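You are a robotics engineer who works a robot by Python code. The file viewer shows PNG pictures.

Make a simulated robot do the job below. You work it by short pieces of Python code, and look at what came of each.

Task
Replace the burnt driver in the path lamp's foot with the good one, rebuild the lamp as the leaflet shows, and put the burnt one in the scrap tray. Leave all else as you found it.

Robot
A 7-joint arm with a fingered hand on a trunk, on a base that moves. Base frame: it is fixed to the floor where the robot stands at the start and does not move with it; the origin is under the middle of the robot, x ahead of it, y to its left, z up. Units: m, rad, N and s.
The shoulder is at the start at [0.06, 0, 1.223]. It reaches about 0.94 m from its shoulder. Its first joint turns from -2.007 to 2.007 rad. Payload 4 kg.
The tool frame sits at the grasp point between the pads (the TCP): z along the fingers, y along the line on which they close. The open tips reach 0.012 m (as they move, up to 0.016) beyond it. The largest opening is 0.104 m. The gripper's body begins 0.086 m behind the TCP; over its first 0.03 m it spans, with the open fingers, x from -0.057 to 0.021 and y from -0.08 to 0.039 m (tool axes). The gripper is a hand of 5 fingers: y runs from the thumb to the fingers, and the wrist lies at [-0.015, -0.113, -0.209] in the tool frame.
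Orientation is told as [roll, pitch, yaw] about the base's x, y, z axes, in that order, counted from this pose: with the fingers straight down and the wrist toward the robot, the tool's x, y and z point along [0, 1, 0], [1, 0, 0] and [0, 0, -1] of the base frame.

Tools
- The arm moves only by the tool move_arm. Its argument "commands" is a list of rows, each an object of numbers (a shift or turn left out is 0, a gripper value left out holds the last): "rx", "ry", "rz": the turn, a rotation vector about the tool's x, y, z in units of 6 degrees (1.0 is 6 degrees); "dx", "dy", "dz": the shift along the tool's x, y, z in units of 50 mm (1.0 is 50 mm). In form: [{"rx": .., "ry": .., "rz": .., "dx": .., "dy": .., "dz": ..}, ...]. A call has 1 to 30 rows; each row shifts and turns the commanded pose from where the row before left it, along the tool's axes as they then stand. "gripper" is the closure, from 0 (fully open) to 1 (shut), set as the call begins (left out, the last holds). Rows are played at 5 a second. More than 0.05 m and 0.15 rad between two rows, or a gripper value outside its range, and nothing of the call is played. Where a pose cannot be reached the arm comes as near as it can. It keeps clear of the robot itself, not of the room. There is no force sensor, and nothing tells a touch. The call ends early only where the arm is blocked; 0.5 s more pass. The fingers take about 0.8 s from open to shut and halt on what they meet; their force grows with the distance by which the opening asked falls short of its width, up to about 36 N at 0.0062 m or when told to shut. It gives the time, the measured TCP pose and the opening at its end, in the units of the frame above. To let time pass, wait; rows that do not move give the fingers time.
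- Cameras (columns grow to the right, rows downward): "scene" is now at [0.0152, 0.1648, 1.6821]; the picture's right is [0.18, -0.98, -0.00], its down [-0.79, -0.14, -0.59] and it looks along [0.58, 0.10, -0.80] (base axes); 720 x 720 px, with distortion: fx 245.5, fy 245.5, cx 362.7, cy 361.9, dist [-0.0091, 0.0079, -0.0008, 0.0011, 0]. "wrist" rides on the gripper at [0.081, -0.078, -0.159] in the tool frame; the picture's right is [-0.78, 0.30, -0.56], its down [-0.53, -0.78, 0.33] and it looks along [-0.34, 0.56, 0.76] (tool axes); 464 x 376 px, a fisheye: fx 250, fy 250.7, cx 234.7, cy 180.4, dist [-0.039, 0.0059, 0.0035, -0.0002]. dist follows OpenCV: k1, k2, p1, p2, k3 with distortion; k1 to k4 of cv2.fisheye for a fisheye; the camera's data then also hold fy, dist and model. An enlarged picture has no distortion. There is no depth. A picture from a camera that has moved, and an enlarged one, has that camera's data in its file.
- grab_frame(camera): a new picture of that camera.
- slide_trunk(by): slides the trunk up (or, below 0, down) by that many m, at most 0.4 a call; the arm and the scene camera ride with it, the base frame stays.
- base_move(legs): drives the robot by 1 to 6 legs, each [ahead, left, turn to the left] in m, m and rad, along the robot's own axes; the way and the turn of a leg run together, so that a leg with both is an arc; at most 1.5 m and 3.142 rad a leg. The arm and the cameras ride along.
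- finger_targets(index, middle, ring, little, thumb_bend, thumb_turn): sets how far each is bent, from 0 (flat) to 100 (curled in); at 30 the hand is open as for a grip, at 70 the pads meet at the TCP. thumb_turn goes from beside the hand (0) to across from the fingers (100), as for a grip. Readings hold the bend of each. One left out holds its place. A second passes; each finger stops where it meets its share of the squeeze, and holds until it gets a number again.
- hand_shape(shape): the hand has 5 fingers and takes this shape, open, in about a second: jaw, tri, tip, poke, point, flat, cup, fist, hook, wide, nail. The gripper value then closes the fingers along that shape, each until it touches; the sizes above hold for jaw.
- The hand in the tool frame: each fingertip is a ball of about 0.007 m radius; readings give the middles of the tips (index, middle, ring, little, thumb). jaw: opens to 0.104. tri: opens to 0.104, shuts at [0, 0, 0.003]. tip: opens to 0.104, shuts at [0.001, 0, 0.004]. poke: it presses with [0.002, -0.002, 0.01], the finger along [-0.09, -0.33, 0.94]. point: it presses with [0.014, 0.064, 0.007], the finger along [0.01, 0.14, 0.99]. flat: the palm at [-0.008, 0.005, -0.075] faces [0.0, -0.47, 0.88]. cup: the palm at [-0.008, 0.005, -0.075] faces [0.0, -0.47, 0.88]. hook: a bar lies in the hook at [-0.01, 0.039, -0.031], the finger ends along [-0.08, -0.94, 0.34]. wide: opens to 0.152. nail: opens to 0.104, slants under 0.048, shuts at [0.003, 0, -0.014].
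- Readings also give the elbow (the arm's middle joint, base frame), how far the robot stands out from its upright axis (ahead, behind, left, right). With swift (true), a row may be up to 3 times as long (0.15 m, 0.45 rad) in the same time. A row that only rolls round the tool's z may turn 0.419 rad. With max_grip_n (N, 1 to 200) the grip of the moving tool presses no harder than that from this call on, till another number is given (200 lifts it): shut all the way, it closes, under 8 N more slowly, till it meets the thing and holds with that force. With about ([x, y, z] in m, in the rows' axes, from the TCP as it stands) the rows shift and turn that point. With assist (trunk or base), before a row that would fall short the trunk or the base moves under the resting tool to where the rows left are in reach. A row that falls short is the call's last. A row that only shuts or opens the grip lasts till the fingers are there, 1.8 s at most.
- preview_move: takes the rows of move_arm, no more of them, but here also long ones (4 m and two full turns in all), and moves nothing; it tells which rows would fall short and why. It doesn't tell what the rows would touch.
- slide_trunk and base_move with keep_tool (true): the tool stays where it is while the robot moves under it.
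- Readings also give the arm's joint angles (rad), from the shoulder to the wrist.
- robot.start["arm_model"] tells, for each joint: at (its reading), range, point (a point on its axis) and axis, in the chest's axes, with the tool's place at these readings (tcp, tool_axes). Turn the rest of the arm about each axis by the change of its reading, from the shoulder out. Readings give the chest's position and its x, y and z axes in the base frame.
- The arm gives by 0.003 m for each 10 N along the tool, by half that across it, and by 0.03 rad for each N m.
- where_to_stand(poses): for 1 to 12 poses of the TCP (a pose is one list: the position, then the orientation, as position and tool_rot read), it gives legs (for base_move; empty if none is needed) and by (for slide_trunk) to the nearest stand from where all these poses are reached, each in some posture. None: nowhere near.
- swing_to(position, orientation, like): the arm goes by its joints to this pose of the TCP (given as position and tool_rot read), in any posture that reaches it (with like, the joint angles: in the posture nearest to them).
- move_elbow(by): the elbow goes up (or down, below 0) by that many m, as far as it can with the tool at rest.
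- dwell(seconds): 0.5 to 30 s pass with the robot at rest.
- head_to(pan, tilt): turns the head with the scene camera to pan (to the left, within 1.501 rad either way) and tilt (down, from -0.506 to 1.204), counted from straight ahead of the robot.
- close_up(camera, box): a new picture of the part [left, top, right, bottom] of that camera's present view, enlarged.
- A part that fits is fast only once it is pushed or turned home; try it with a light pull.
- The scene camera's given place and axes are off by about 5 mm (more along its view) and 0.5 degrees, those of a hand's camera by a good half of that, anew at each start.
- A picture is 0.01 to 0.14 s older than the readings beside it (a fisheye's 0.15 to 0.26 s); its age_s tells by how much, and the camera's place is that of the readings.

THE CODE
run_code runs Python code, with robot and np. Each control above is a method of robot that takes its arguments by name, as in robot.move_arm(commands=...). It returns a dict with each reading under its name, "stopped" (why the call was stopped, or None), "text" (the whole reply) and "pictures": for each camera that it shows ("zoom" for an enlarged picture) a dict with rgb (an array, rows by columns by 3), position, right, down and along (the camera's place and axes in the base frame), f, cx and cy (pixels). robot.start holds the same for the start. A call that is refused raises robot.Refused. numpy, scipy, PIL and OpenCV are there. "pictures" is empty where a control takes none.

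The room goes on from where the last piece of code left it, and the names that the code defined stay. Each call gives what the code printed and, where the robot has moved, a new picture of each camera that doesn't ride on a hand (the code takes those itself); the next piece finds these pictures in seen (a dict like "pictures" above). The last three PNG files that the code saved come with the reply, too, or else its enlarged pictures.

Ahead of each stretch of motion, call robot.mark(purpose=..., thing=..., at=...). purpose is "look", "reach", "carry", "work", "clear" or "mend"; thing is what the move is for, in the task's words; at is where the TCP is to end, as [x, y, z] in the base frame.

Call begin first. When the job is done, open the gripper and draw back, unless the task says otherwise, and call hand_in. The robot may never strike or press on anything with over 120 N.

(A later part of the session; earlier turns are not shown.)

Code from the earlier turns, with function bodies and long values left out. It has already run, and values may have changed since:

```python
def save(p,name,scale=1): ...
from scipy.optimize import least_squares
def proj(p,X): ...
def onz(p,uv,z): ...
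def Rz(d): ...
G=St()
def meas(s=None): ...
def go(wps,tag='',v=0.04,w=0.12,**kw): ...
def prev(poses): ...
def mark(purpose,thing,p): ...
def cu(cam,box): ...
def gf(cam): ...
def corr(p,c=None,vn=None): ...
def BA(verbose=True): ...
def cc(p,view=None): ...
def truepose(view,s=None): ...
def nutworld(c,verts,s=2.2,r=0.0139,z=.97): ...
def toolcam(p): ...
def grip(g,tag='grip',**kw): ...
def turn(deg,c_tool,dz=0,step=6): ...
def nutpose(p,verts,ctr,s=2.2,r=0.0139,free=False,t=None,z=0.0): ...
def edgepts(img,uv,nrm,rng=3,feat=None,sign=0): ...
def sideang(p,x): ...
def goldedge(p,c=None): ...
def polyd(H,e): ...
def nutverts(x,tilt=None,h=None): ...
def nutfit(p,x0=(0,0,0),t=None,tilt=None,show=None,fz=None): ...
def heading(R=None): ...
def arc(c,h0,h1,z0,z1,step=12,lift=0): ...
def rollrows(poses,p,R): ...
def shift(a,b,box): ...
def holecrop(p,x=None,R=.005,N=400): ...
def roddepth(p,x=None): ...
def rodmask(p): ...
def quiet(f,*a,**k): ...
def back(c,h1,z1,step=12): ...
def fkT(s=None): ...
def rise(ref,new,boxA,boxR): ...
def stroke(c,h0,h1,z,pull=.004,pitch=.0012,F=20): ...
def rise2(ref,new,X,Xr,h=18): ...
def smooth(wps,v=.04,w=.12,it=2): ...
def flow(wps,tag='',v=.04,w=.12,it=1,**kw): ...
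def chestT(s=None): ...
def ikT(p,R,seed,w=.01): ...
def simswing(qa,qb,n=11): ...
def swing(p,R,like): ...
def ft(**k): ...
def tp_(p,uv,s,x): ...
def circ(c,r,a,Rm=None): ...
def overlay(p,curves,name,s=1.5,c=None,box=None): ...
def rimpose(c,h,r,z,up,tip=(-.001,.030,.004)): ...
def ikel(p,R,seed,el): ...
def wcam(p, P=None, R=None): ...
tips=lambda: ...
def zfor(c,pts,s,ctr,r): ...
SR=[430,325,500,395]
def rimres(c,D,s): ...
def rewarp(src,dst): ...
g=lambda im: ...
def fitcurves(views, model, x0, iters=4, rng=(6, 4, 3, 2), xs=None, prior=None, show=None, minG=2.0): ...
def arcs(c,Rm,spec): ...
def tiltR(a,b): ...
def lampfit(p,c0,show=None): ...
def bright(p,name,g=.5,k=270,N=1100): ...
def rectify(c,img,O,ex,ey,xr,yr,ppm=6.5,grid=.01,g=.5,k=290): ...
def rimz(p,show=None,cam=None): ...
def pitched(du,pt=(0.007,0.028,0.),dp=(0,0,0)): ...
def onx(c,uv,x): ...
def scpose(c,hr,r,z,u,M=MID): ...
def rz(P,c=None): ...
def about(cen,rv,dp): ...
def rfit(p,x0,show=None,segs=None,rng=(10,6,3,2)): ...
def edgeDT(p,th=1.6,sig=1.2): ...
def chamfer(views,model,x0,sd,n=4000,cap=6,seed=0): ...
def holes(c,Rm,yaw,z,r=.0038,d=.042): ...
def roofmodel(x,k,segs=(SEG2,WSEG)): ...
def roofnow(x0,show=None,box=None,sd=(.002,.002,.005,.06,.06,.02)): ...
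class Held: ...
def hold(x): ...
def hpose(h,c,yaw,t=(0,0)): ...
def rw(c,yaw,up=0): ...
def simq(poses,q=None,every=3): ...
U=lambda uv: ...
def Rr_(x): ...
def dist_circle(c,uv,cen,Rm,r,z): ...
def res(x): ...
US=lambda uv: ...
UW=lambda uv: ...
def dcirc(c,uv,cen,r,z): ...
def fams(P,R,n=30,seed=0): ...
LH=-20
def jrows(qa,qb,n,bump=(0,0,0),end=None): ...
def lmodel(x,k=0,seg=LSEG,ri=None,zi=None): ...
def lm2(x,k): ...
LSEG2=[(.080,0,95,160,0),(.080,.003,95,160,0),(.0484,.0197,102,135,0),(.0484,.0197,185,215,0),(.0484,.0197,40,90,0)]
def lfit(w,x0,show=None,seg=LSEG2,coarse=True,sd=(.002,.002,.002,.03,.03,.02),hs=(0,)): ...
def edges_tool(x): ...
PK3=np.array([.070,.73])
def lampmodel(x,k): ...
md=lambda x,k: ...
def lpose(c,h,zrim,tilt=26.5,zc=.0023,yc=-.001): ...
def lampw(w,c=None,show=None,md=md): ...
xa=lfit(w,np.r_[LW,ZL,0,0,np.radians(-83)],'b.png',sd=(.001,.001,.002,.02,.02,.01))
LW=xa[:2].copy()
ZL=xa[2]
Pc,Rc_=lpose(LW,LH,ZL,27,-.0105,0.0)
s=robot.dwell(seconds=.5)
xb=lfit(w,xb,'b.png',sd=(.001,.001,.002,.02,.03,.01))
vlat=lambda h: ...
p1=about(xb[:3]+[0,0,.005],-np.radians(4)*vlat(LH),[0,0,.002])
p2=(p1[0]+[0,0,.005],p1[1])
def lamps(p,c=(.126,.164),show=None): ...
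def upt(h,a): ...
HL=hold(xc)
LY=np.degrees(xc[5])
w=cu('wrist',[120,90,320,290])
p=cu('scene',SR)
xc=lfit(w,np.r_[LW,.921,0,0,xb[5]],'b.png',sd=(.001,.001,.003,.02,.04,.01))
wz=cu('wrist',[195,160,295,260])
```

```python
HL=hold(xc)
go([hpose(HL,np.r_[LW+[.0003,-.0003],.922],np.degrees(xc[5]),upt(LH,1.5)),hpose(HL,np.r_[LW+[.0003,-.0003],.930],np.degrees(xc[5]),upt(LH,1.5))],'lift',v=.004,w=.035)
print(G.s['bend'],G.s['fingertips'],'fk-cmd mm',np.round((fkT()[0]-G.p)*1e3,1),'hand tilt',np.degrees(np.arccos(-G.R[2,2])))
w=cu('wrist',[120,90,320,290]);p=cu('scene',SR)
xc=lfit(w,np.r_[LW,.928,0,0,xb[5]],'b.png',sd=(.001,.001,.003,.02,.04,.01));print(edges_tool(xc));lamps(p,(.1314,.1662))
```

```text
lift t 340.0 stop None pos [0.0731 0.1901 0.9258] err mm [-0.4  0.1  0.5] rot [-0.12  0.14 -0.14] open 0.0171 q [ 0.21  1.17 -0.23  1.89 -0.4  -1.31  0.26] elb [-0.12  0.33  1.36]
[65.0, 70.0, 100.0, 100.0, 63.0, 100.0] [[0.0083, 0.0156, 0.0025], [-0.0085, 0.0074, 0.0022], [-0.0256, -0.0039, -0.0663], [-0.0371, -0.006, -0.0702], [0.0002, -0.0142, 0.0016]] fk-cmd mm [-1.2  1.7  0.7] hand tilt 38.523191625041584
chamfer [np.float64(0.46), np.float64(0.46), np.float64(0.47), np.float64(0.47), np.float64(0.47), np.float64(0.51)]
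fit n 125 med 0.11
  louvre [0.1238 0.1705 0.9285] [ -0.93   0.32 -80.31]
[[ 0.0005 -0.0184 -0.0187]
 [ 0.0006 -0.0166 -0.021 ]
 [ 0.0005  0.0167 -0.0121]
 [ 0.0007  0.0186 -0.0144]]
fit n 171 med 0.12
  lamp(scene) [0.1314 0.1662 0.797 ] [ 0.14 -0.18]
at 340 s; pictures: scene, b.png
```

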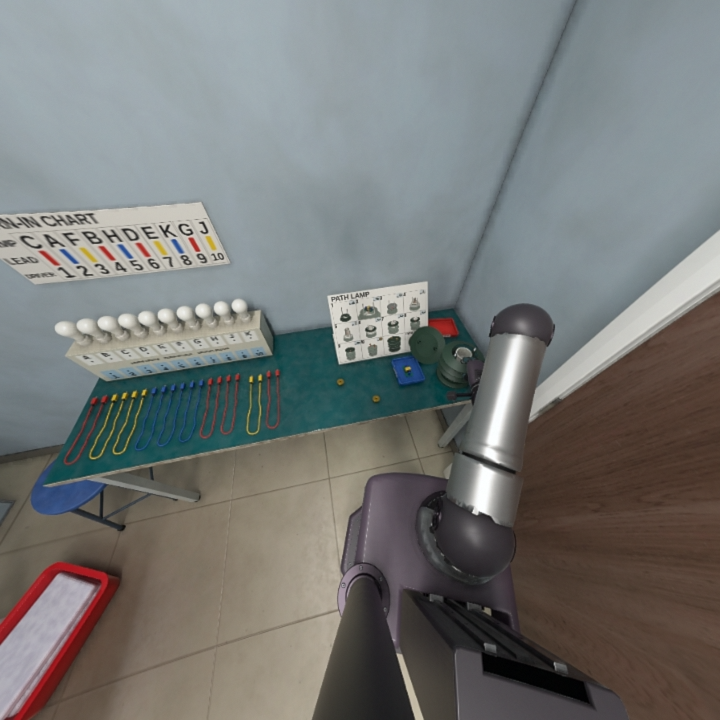

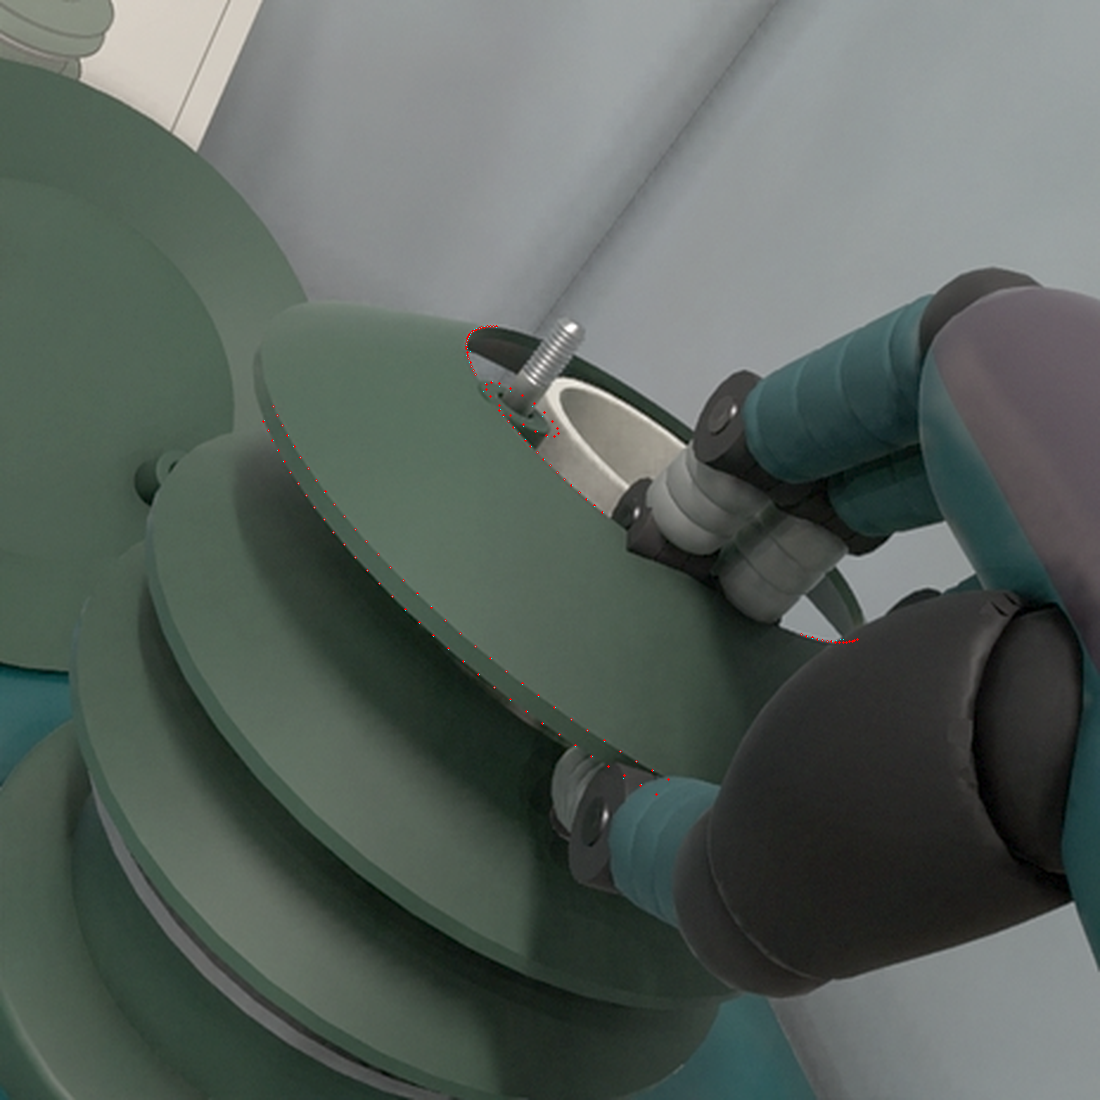

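```python
HL=hold(np.r_[xc[:5],np.radians(-82)])
go([hpose(HL,np.r_[LW+[.0003,-.0003],.934],-82,upt(LH,1.2)),hpose(HL,np.r_[LW+[.0003,-.0003],.955],-82,upt(LH,1.2))],'lift',v=.006,w=.035)
print(G.s['bend'],G.s['fingertips'],'fk-cmd mm',np.round((fkT()[0]-G.p)*1e3,1),'hand tilt',np.degrees(np.arccos(-G.R[2,2])))
w=cu('wrist',[120,90,320,290]);p=cu('scene',SR)
xc=lfit(w,np.r_[LW,.954,0,0,xb[5]],'b.png',coarse=False);print(edges_tool(xc));lamps(p,(.1314,.1662),'a.png')
```

```text
lift t 341.6 stop None pos [0.0736 0.1893 0.9521] err mm [-1.2 -0.2  1.4] rot [-0.02 -0.01 -0.07] open 0.0148 q [ 0.22  1.1  -0.23  1.92 -0.42 -1.3   0.3 ] elb [-0.13  0.33  1.38]
[65.0, 70.0, 100.0, 100.0, 64.0, 100.0] [[0.0083, 0.0156, 0.0025], [-0.0083, 0.0074, 0.0027], [-0.0256, -0.0039, -0.0663], [-0.0371, -0.006, -0.0702], [-0.0009, -0.0142, 0.002]] fk-cmd mm [-2.1  1.   1.6] hand tilt 39.759261647521264
fit n 126 med 0.18
  louvre [0.126  0.1698 0.9546] [ -0.01  -1.13 -81.06]
[[ 0.0016 -0.0178 -0.0179]
 [ 0.0017 -0.016  -0.0202]
 [ 0.0011  0.0173 -0.0112]
 [ 0.0012  0.0191 -0.0136]]
fit n 184 med 0.12
  lamp(scene) [0.1312 0.1661 0.797 ] [ 0.11 -0.11]
at 342 s; pictures: scene, b.png, a.png
```

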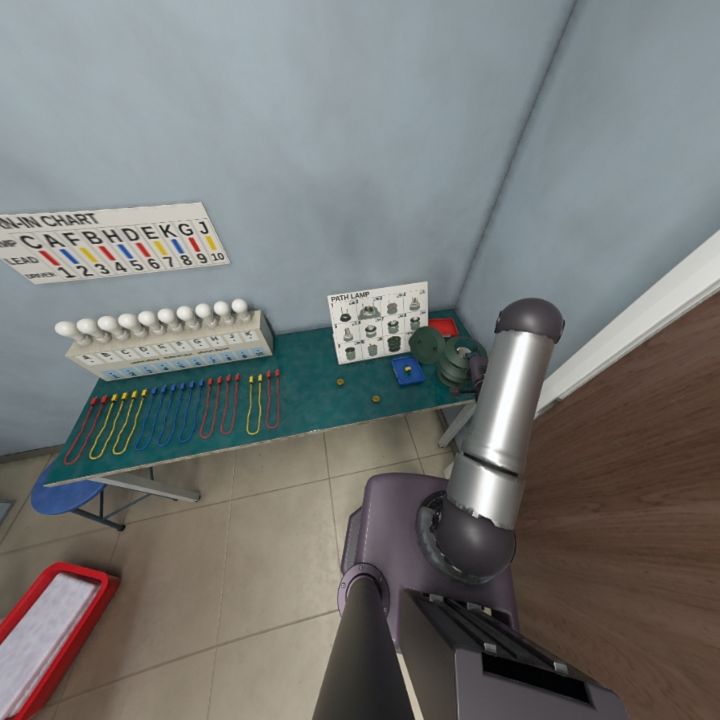

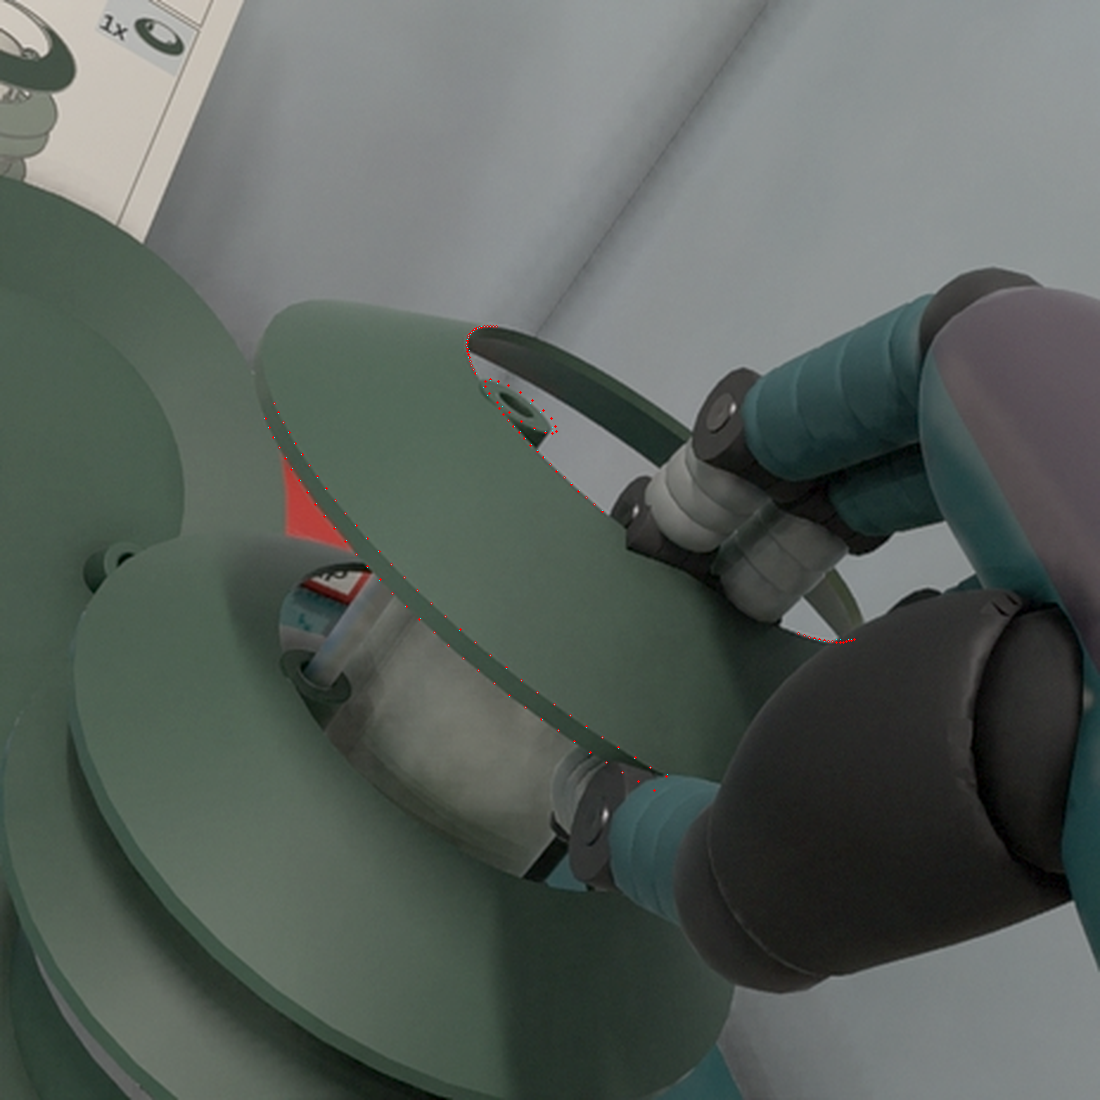

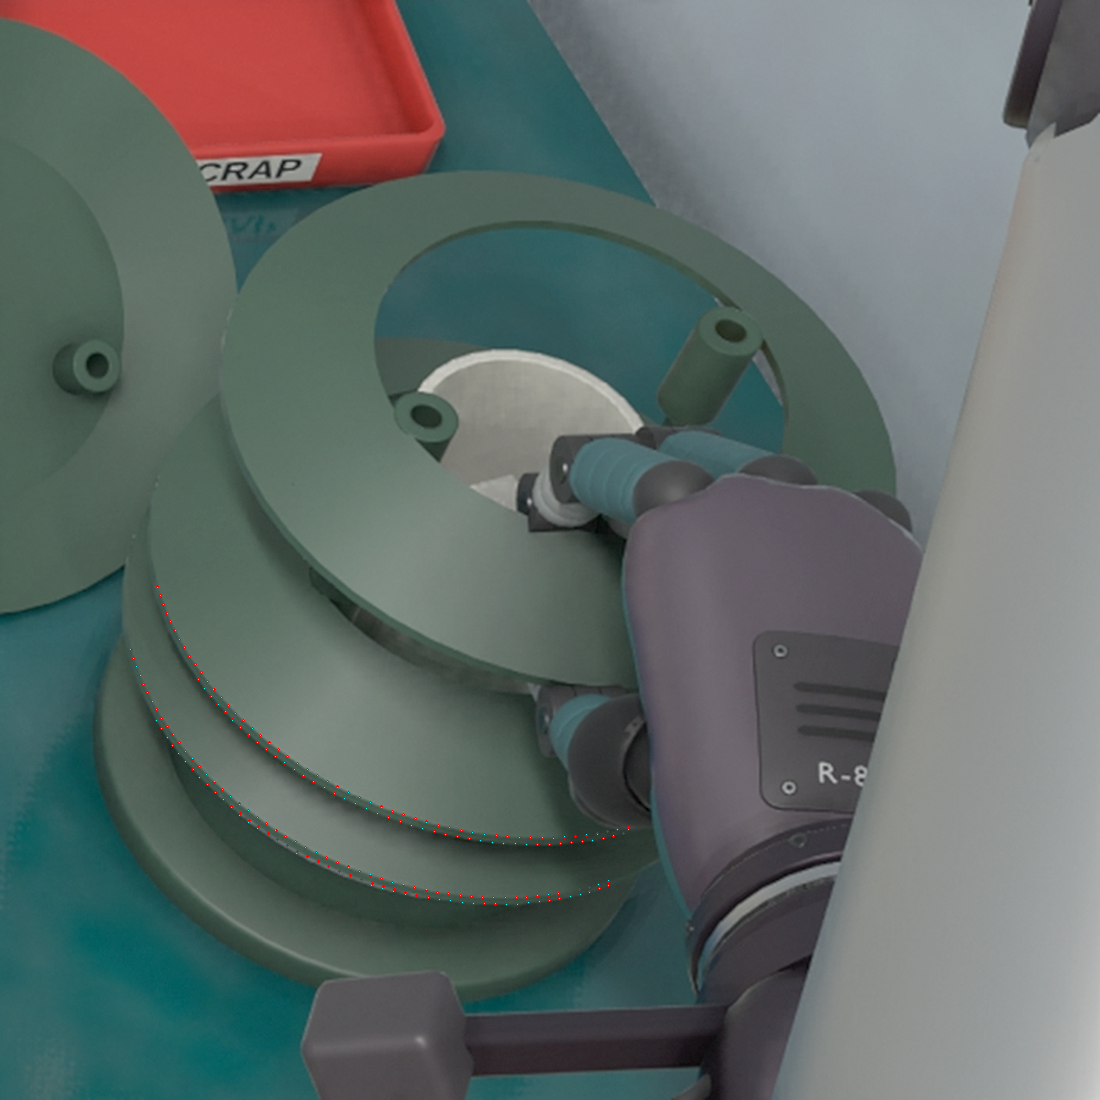

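```python
HL=hold(np.r_[xc[:5],np.radians(-82)]);HLF=HL
print(HL.c)
PK=[np.array([.042,.73]),np.array([.042,.535]),np.array([.028,.365])]
ZT=.802
def carry_wps(HL,c,z0=1.0,zend=.83,yaw0=-82,yaw1=-62):
    up0=upt(LH,1.2)
    W=[hpose(HL,np.r_[LW+[.0003,-.0003],.978],yaw0,up0)+(.008,),hpose(HL,np.r_[LW,z0],yaw0,up0)+(.02,),hpose(HL,[.10,.30,z0-.01],yaw0+8,upt(-12,1))]
    if c[1]>.6: W.append(hpose(HL,[.08,.56,.92],yaw1-3))
    W+=[hpose(HL,np.r_[c,zend+.03],yaw1),hpose(HL,np.r_[c,zend],yaw1)+(.015,)]
    return W
for c in PK[::-1]:
    W=carry_wps(HL,c);poses=smooth(W,.035,.08,1);print(c,len(poses));P,R=hpose(HL,np.r_[c,.81],-62)
    simq(poses+[(P,R)],every=100);prev(poses[1::2]+[(P,R)])
```

```text
[-0.0013  0.0447  0.032 ]
[0.028 0.365] 16
0 [0.075 0.19  0.955] [ 0.22  1.1  -0.23  1.92 -0.43 -1.3   0.3 ] 0.0 elb [-0.13  0.33  1.38] wr [-0.14  0.25  1.04]
16 [-0.027  0.366  0.807] [ 0.16  1.61 -0.2   1.97 -0.59 -1.79 -0.02] 0.0 elb [-0.09  0.33  1.21] wr [-0.25  0.35  0.9 ]
every row is in reach
fingertips at the last pose, as now bent (base frame): [[0.499, 0.014, 0.815], [0.507, -0.002, 0.81], [0.483, -0.052, 0.856], [0.488, -0.064, 0.858], [0.489, -0.009, 0.797]]
[0.042 0.535] 19
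0 [0.075 0.19  0.955] [ 0.22  1.1  -0.23  1.92 -0.43 -1.3   0.3 ] 0.0 elb [-0.13  0.33  1.38] wr [-0.14  0.25  1.04]
19 [-0.013  0.536  0.807] [-0.21  1.68  0.12  2.06 -0.18 -1.89 -0.18] 0.0 elb [-0.04  0.44  1.19] wr [-0.23  0.52  0.9 ]
every row is in reach
fingertips at the last pose, as now bent (base frame): [[0.39, 0.145, 0.815], [0.398, 0.129, 0.81], [0.374, 0.079, 0.855], [0.379, 0.067, 0.858], [0.38, 0.122, 0.797]]
[0.042 0.73 ] 24
0 [0.075 0.19  0.956] [ 0.22  1.1  -0.23  1.92 -0.43 -1.3   0.3 ] 0.0 elb [-0.13  0.33  1.38] wr [-0.14  0.25  1.04]
24 [-0.013  0.731  0.807] [-0.65  1.7   0.49  1.88  0.29 -1.87 -0.31] 0.0 elb [-0.05  0.6   1.18] wr [-0.23  0.71  0.9 ]
every row is in reach
fingertips at the last pose, as now bent (base frame): [[0.254, 0.285, 0.814], [0.262, 0.269, 0.809], [0.238, 0.219, 0.855], [0.243, 0.207, 0.857], [0.244, 0.262, 0.797]]
at 342 s; pictures: scene
```

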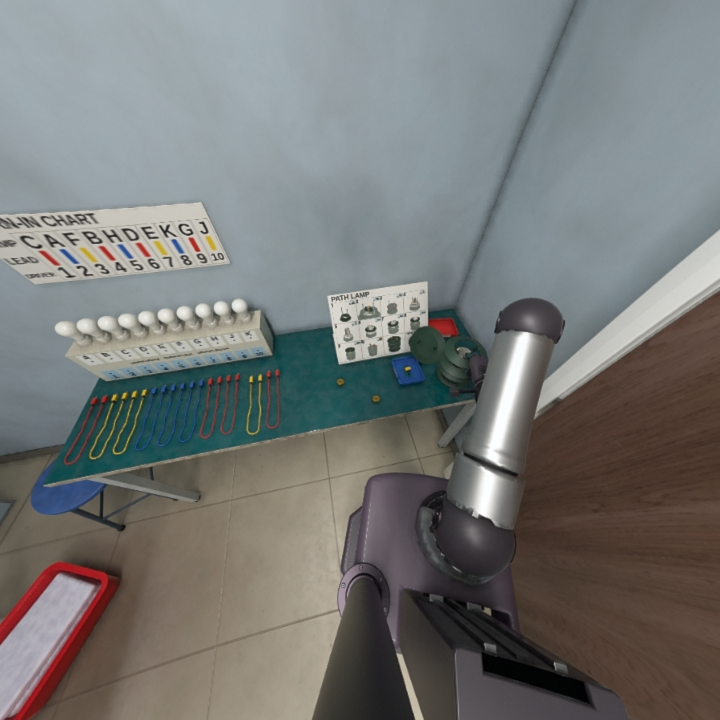

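```python
W=carry_wps(HL,PK[0],zend=.826)
mark('carry','top louvre',hpose(HL,np.r_[PK[0],.811],-62)[0])
flow(W,'carry',v=.035,w=.08)
print(G.s['bend'],G.s['fingertips'],'fk-cmd mm',np.round((fkT()[0]-G.p)*1e3,1),G.s['trunk travel left (down, up)'])
w=cu('wrist',[120,90,320,290]);wf=gf('wrist');save(wf,'c.png',2)
def rot_seg(seg,d): return [(r,z,a+d,b+d,s) for r,z,a,b,s in seg]
xc=lfit(w,np.r_[PK[0],.826,0,0,np.radians(-62)],'b.png',seg=rot_seg(LSEG2,20),coarse=False);print(edges_tool(xc))
```

```text
carry t 347.1 stop None pos [-0.017   0.7295  0.8316] err mm [-4.2 -1.5  8.5] rot [-2.48 -2.68 -1.57] open 0.0058 q [-0.67  1.67  0.51  1.92  0.35 -1.95 -0.35] elb [-0.05  0.6   1.19]
[61.0, 71.0, 100.0, 100.0, 65.0, 100.0] [[0.0106, 0.0151, 0.0058], [-0.011, 0.0035, 0.0056], [-0.0244, -0.004, -0.0681], [-0.0371, -0.006, -0.0702], [0.001, -0.0179, 0.0043]] fk-cmd mm [-2.5 -2.4  8.7] [-0.803, 0.187]
fit n 41 med 0.44
  louvre [0.0543 0.7254 0.8256] [ -2.09  -4.96 -62.5 ]
[[-0.004  -0.0125 -0.0044]
 [-0.0037 -0.0109 -0.0069]
 [-0.0035  0.023  -0.0008]
 [-0.0033  0.0247 -0.0033]]
at 347 s; pictures: scene, c.png, b.png
```

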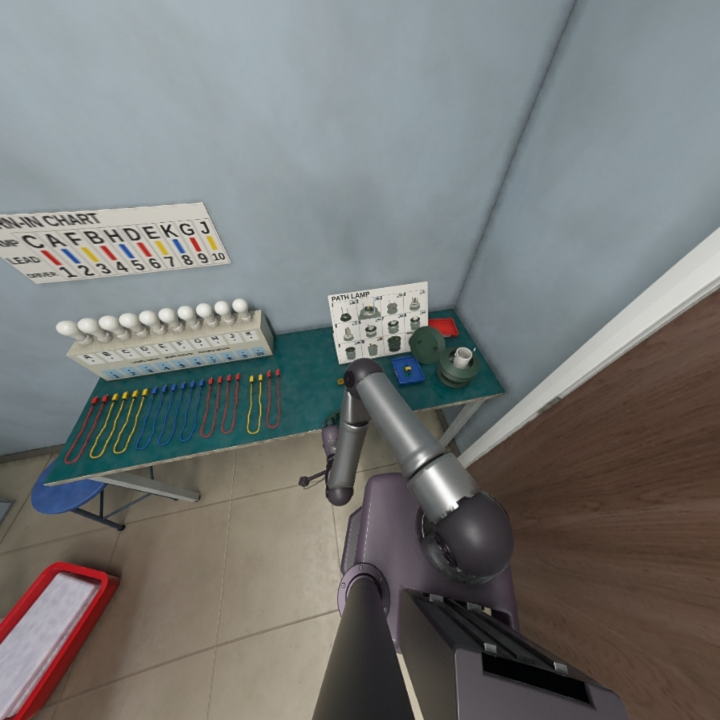

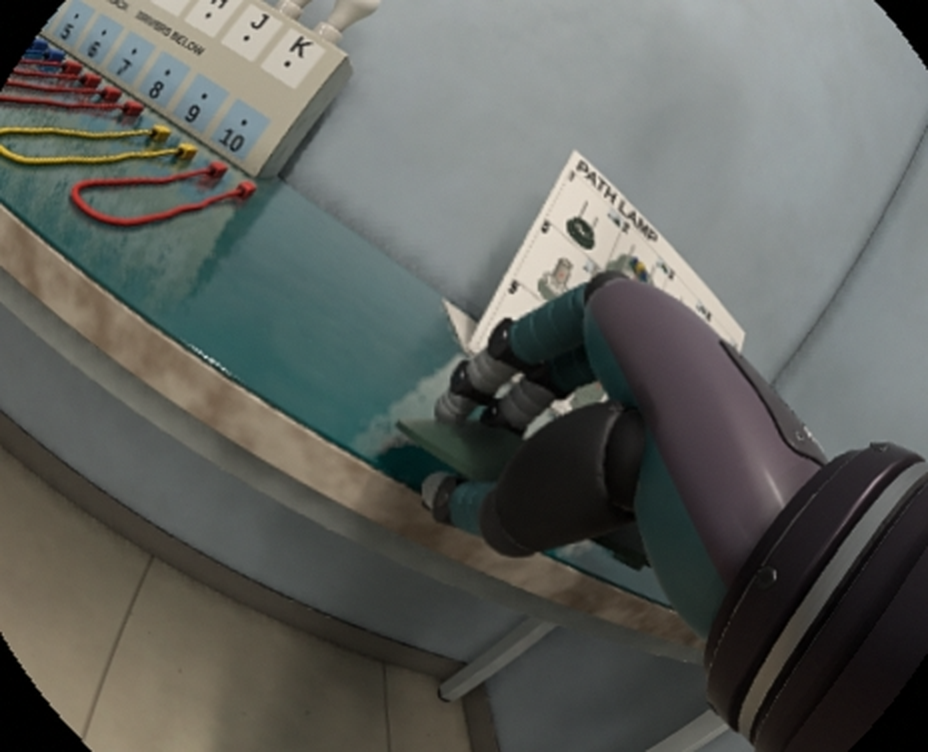

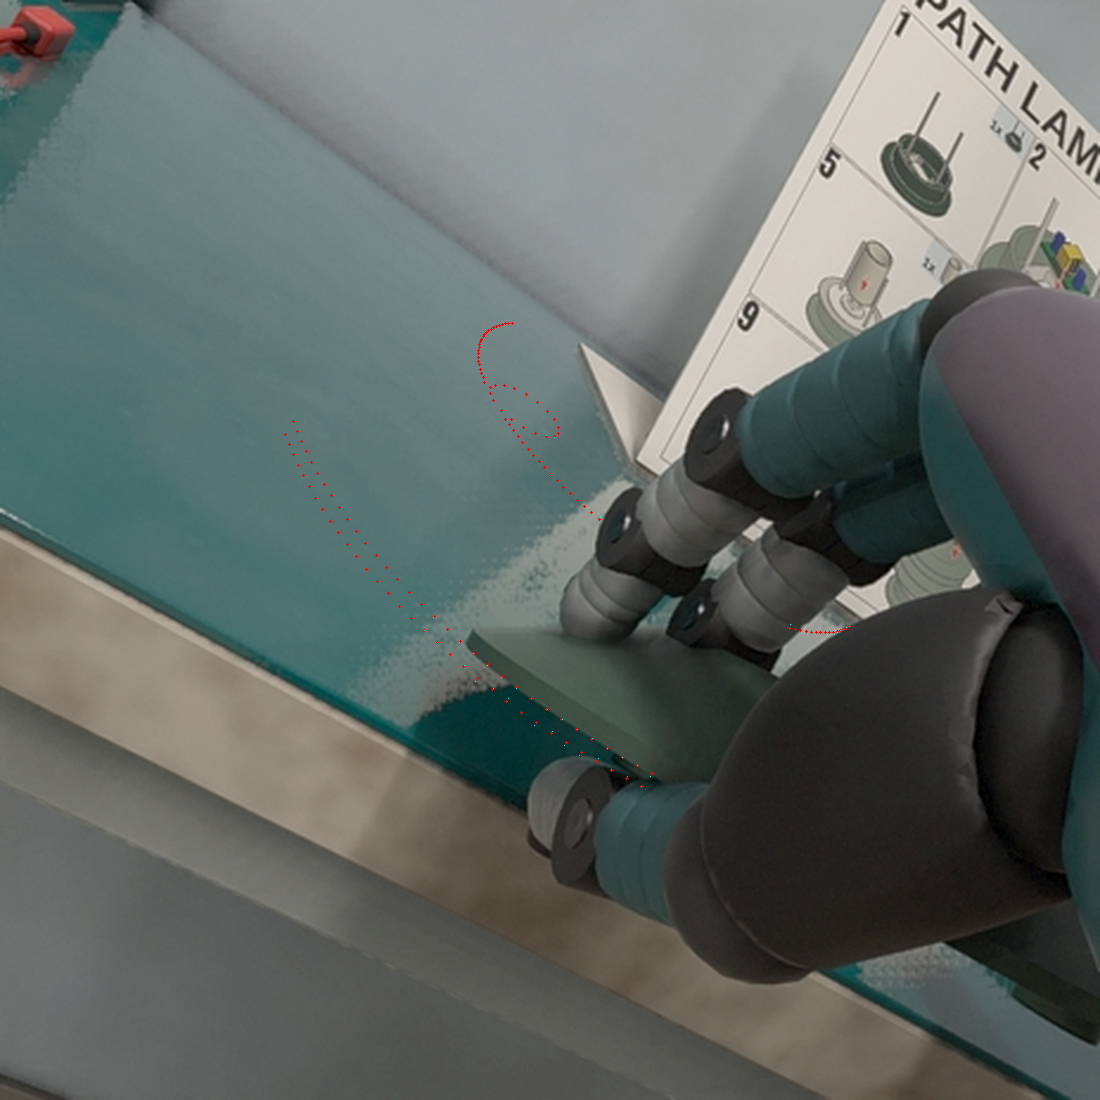

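```python
p=cu('scene',[290,375,400,485]);bright(p,'a.png',.6)
w=cu('wrist',[190,140,390,340]);bright(w,'b.png',.55)
print(G.s['text'])
```

```text
time_s: 347.1
position: [0.2483, 0.2652, 0.8316]
tool_rot: [-0.005, -0.721, 0.758]
opening: 0.0058
shape: tri
bend: [61.0, 71.0, 100.0, 100.0, 65.0, 100.0]
fingertips: [[0.0106, 0.0151, 0.0058], [-0.011, 0.0035, 0.0056], [-0.0244, -0.004, -0.0681], [-0.0371, -0.006, -0.0702], [0.001, -0.0179, 0.0043]]
joint angles: [-0.672, 1.669, 0.513, 1.915, 0.346, -1.948, -0.347]
elbow: [0.3085, 0.1495, 1.1887]
joints allow a turn about the tool's z of: [1.92, -4.014]
trunk travel left (down, up): [-0.803, 0.187]
robot x, y, heading: [0.0837, -0.1729, 0.392]
stands out: [0.416, 0.276, 0.372, 0.276]
chest position: [0.0824, -0.1756, 1.2222]
chest axes: [[0.9246, 0.381, 0.001], [-0.381, 0.9246, -0.0003], [-0.001, -0.0001, 1.0]]
head pan, tilt: [0.176, 0.935]
at 347 s; pictures: a.png, b.png
```

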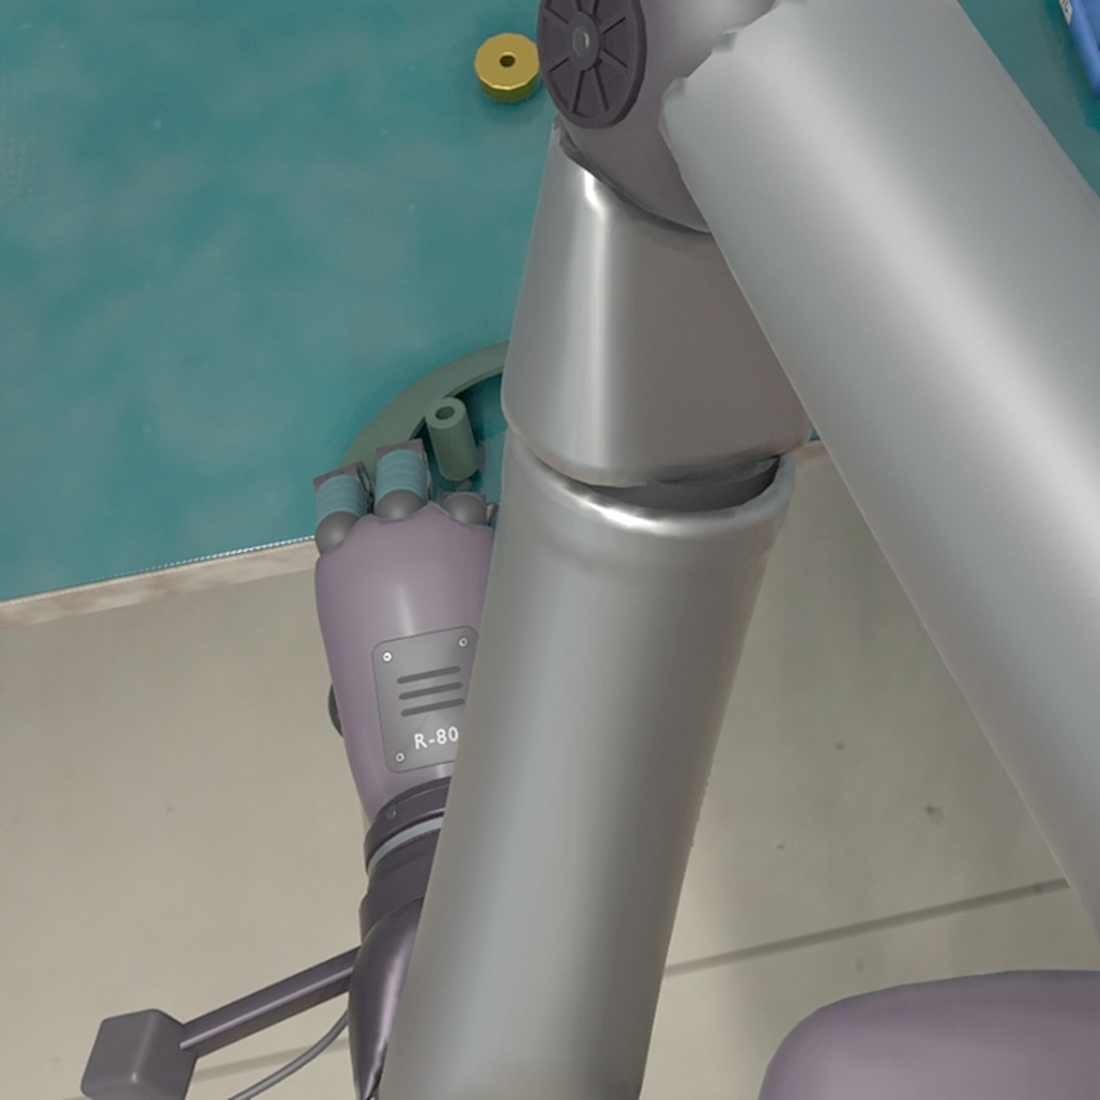

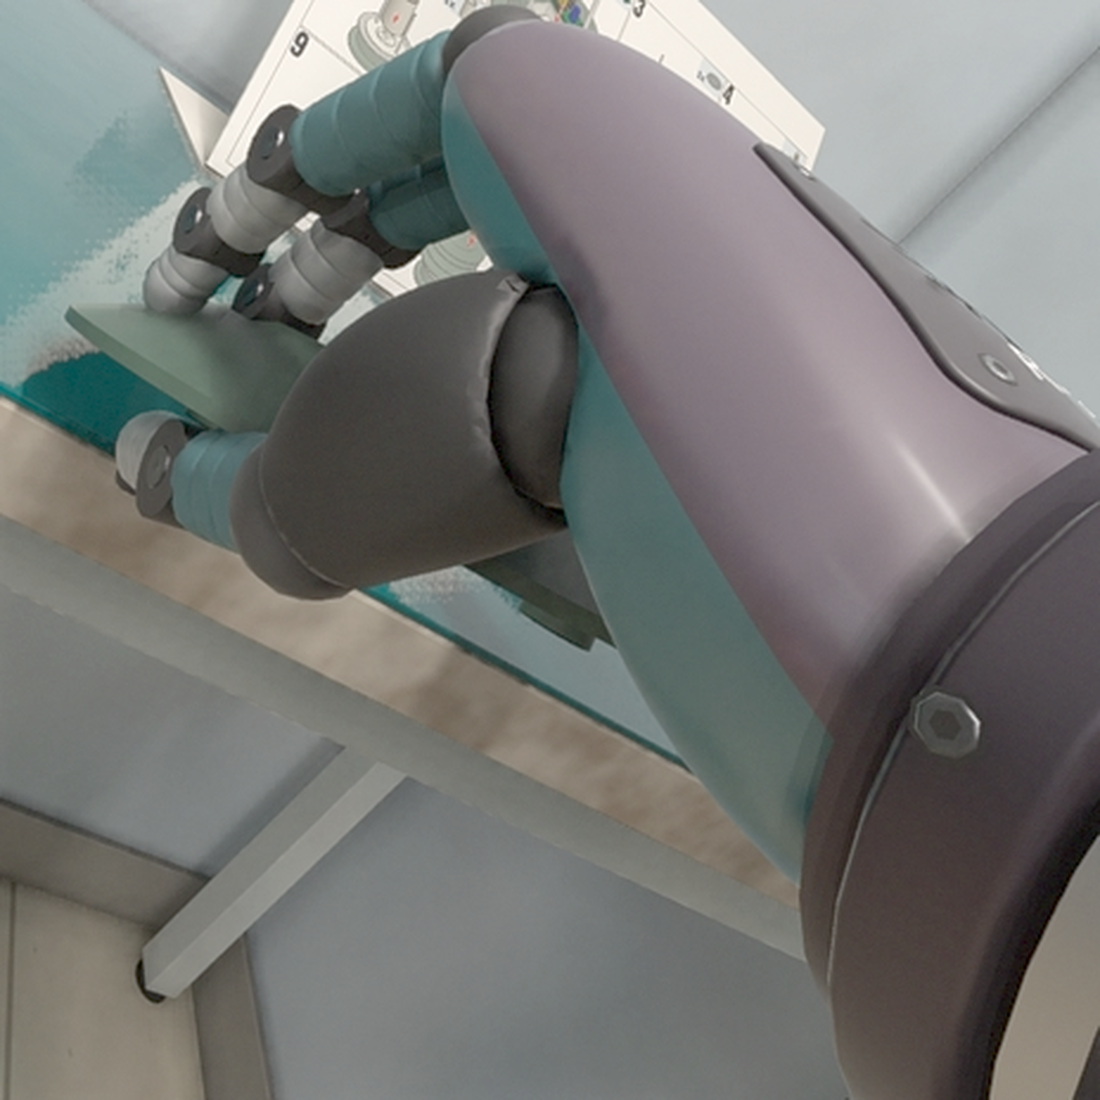

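```python
cS=corr(p);cW=corr(w)
def cd(c,uv,cen,Rm,r,z):
    # pixel distance of picked points from a projected circle
    C=proj(c,circ(np.array([0,0,z]),r,np.radians(np.arange(0,361,2.)))@Rm.T+cen);out=[]
    for q in np.atleast_2d(uv):
        a=C[:-1];b=C[1:];t=np.clip(((q-a)*(b-a)).sum(1)/((b-a)**2).sum(1),0,1);out.append(np.linalg.norm(a+t[:,None]*(b-a)-q,axis=1).min())
    return np.array(out)
def res(x):
    Rm=tiltR(x[3],x[4]);c=x[:3];u=np.array([np.cos(x[5]),np.sin(x[5]),0])*.0425
    S=lambda s,z:(s*u+[0,0,z])@Rm.T+c
    return np.r_[cd(cS,US([(345,455),(370,420),(400,395),(450,362),(505,340)]),c,Rm,.08,.003),cd(cS,US([(412,435),(460,392),(500,375)]),c,Rm,.0484,.0197),
      proj(cS,S(1,.0207))-US((447,410)),proj(cS,S(1,-.008))-US((461,467)),
      cd(cW,UW([(66,318),(120,362),(200,418),(500,582),(610,643)]),c,Rm,.08,0),cd(cW,UW([(72,306),(130,347),(210,403)]),c,Rm,.08,.003),proj(cW,S(-1,-.008))-UW((556,628))]
best=None
for yw in(-30,30,60,120):
  for tx in(-.15,0,.15):
    o=least_squares(res,np.r_[0,.68,.82,tx,.1,np.radians(yw)],x_scale=[.001]*3+[.01]*3,loss='soft_l1')
    if best is None or o.cost<best.cost:best=o
x=best.x;print(np.round(x[:3],4),np.degrees(x[3:]).round(1),best.fun.round(1))
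Rm=tiltR(x[3],x[4]);u=np.array([np.cos(x[5]),np.sin(x[5]),0])*.0425
print('sleeve bottoms',np.round(np.array([u+[0,0,-.008],-u+[0,0,-.008]])@Rm.T+x[:3],4))
rim=circ(np.zeros(3),.08,np.radians(np.arange(0,360,5.)))@Rm.T+x[:3];print('rim low',rim[rim[:,2].argmin()],'high',rim[rim[:,2].argmax()])
P,R=meas(G.s);TP=np.array(G.s['fingertips'])@R.T+P;print('tips',np.round(TP,4));L=(TP-x[:3])@Rm;print('tips r,z in louvre',np.round(np.c_[np.hypot(L[:,0],L[:,1]),L[:,2]],4))
cv=[circ(np.array([0,0,z]),r,np.radians(np.arange(0,360,1.)))@Rm.T+x[:3] for r,z in[(.08,0),(.08,.003),(.0484,.0197)]]+[h[0] for zz in(.0207,-.008) for h in holes(x[:3],Rm,x[5],zz,.0075,.0425)]
overlay(p,cv,'a.png',1.5,cS);overlay(w,cv,'b.png',2.4,cW)
print('edge',onz(cS,US((10,602)),.803),onz(cS,US((310,540)),.803),onz(cS,US((818,441)),.803))
```

```text
[-0.0123  0.6736  0.8286] [-4.2 21.  36.8] [ 0.5  1.2  0.5  2.2  3.7  1.2  1.3  1.6 -0.8  0.7  0.4 -1.8  0.4  0.5
  0.9  1.8  0.2  0.7  0.8  1.4 -0.1 -0.4]
sleeve bottoms [[ 0.0162  0.698   0.8071]
 [-0.0466  0.6481  0.8351]]
rim low [0.061  0.6865 0.7994] high [-0.0857  0.6608  0.8578]
tips [[-0.0017  0.7398  0.8372]
 [-0.0109  0.7184  0.8297]
 [-0.0654  0.7062  0.8802]
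 [-0.0686  0.6935  0.8805]
 [-0.0276  0.7306  0.8165]]
tips r,z in louvre [[ 0.0656  0.0165]
 [ 0.0445  0.0048]
 [ 0.0746  0.0313]
 [ 0.0733  0.0296]
 [ 0.0589 -0.0126]]
edge [0.0004 0.8689 0.803 ] [0.0005 0.7581 0.803 ] [-0.0017  0.5631  0.803 ]
at 347 s; pictures: a.png, b.png
```

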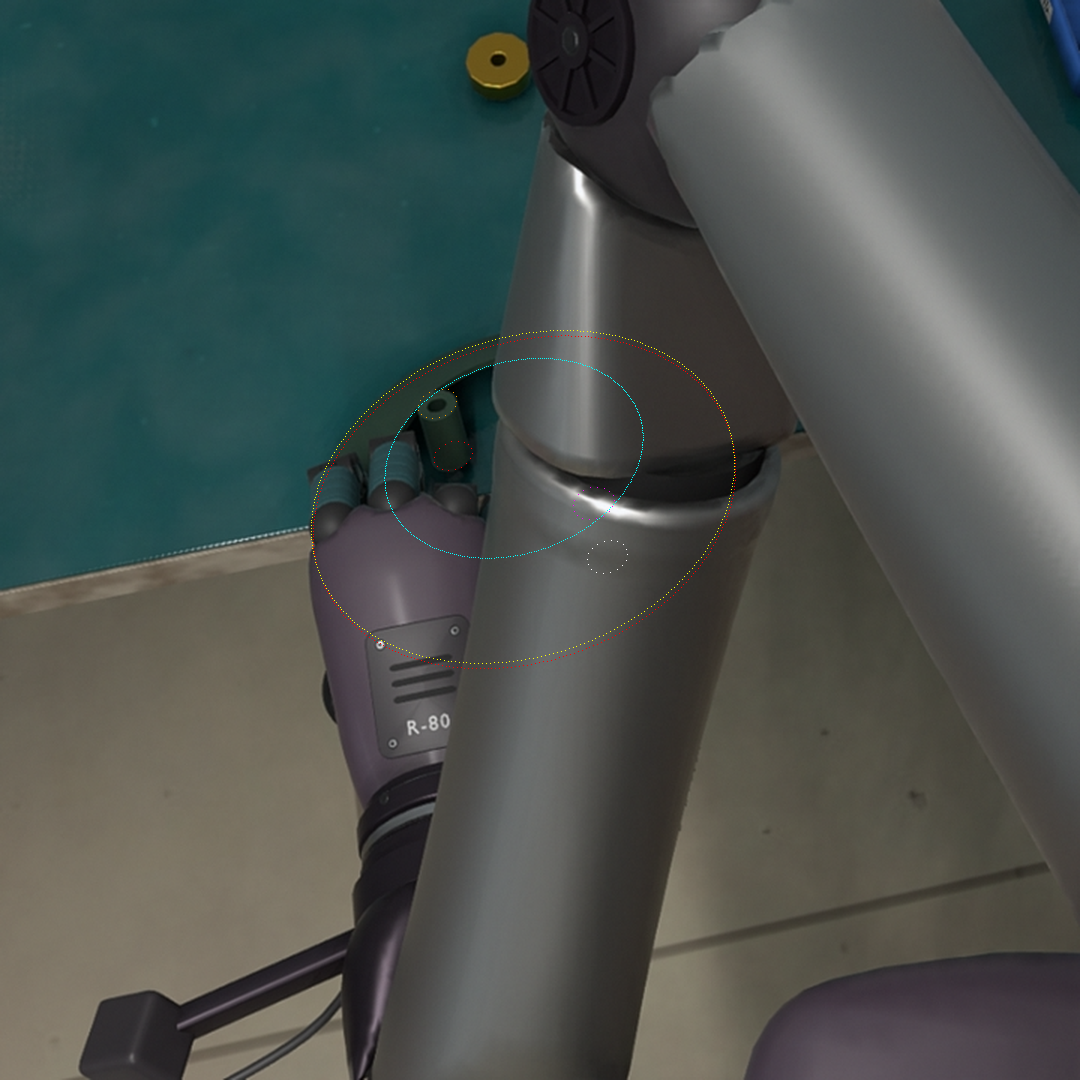

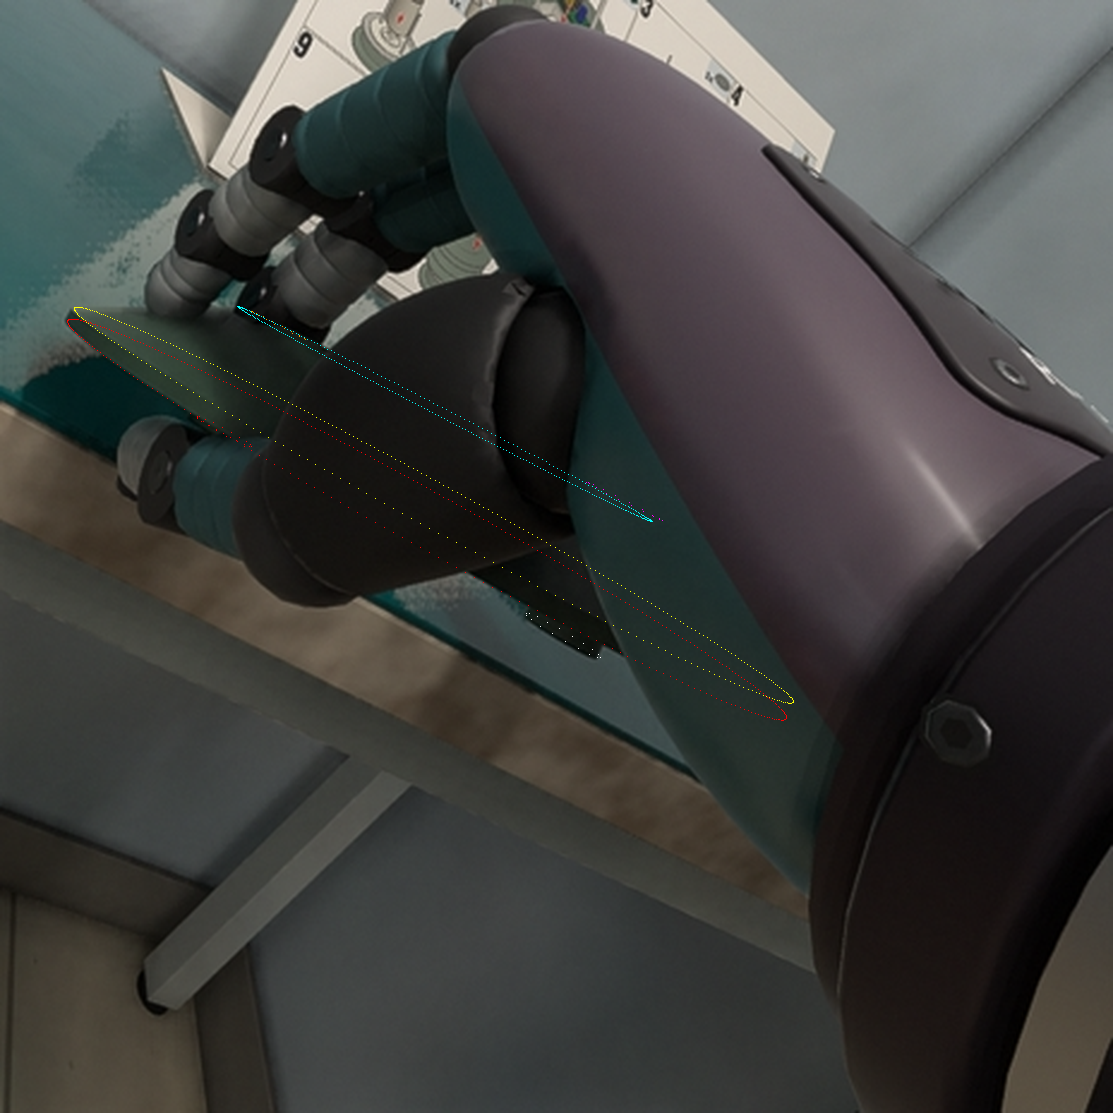

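```python
Pm,Rm_=meas(G.s);xL=x.copy()
Hc=Rm_.T@(xL[:3]-Pm);HRm=Rm_.T@tiltR(xL[3],xL[4])@Rz(np.degrees(xL[5]))
mark('mend','top louvre',Pm+[.07,.055,.002])
flow([(Pm+[0,0,.002],Rm_,.005),(Pm+[.05,.005,.003],Rm_,.014),(Pm+[.07,.055,.002],Rm_,.014)],'in',w=.035)
print(G.s['bend'],G.s['fingertips'],'fk-cmd mm',np.round((fkT()[0]-G.p)*1e3,1))
p=cu('scene',[280,360,390,470]);bright(p,'a.png',.6)
w=cu('wrist',[190,140,390,340]);bright(w,'b.png',.55)
```

```text
in t 349.9 stop None pos [0.0538 0.7842 0.8357] err mm [ 0.8 -0.3  2.1] rot [-1.25 -1.07 -1.11] open 0.0045 q [-0.72  1.62  0.56  1.7   0.4  -1.76 -0.48] elb [-0.06  0.62  1.21]
[62.0, 71.0, 100.0, 100.0, 66.0, 100.0] [[0.0106, 0.0151, 0.0058], [-0.0094, 0.0023, 0.0035], [-0.0244, -0.004, -0.0681], [-0.0371, -0.006, -0.0702], [0.0018, -0.014, 0.003]] fk-cmd mm [-0.4 -1.3  2.9]
at 350 s; pictures: scene, a.png, b.png
```

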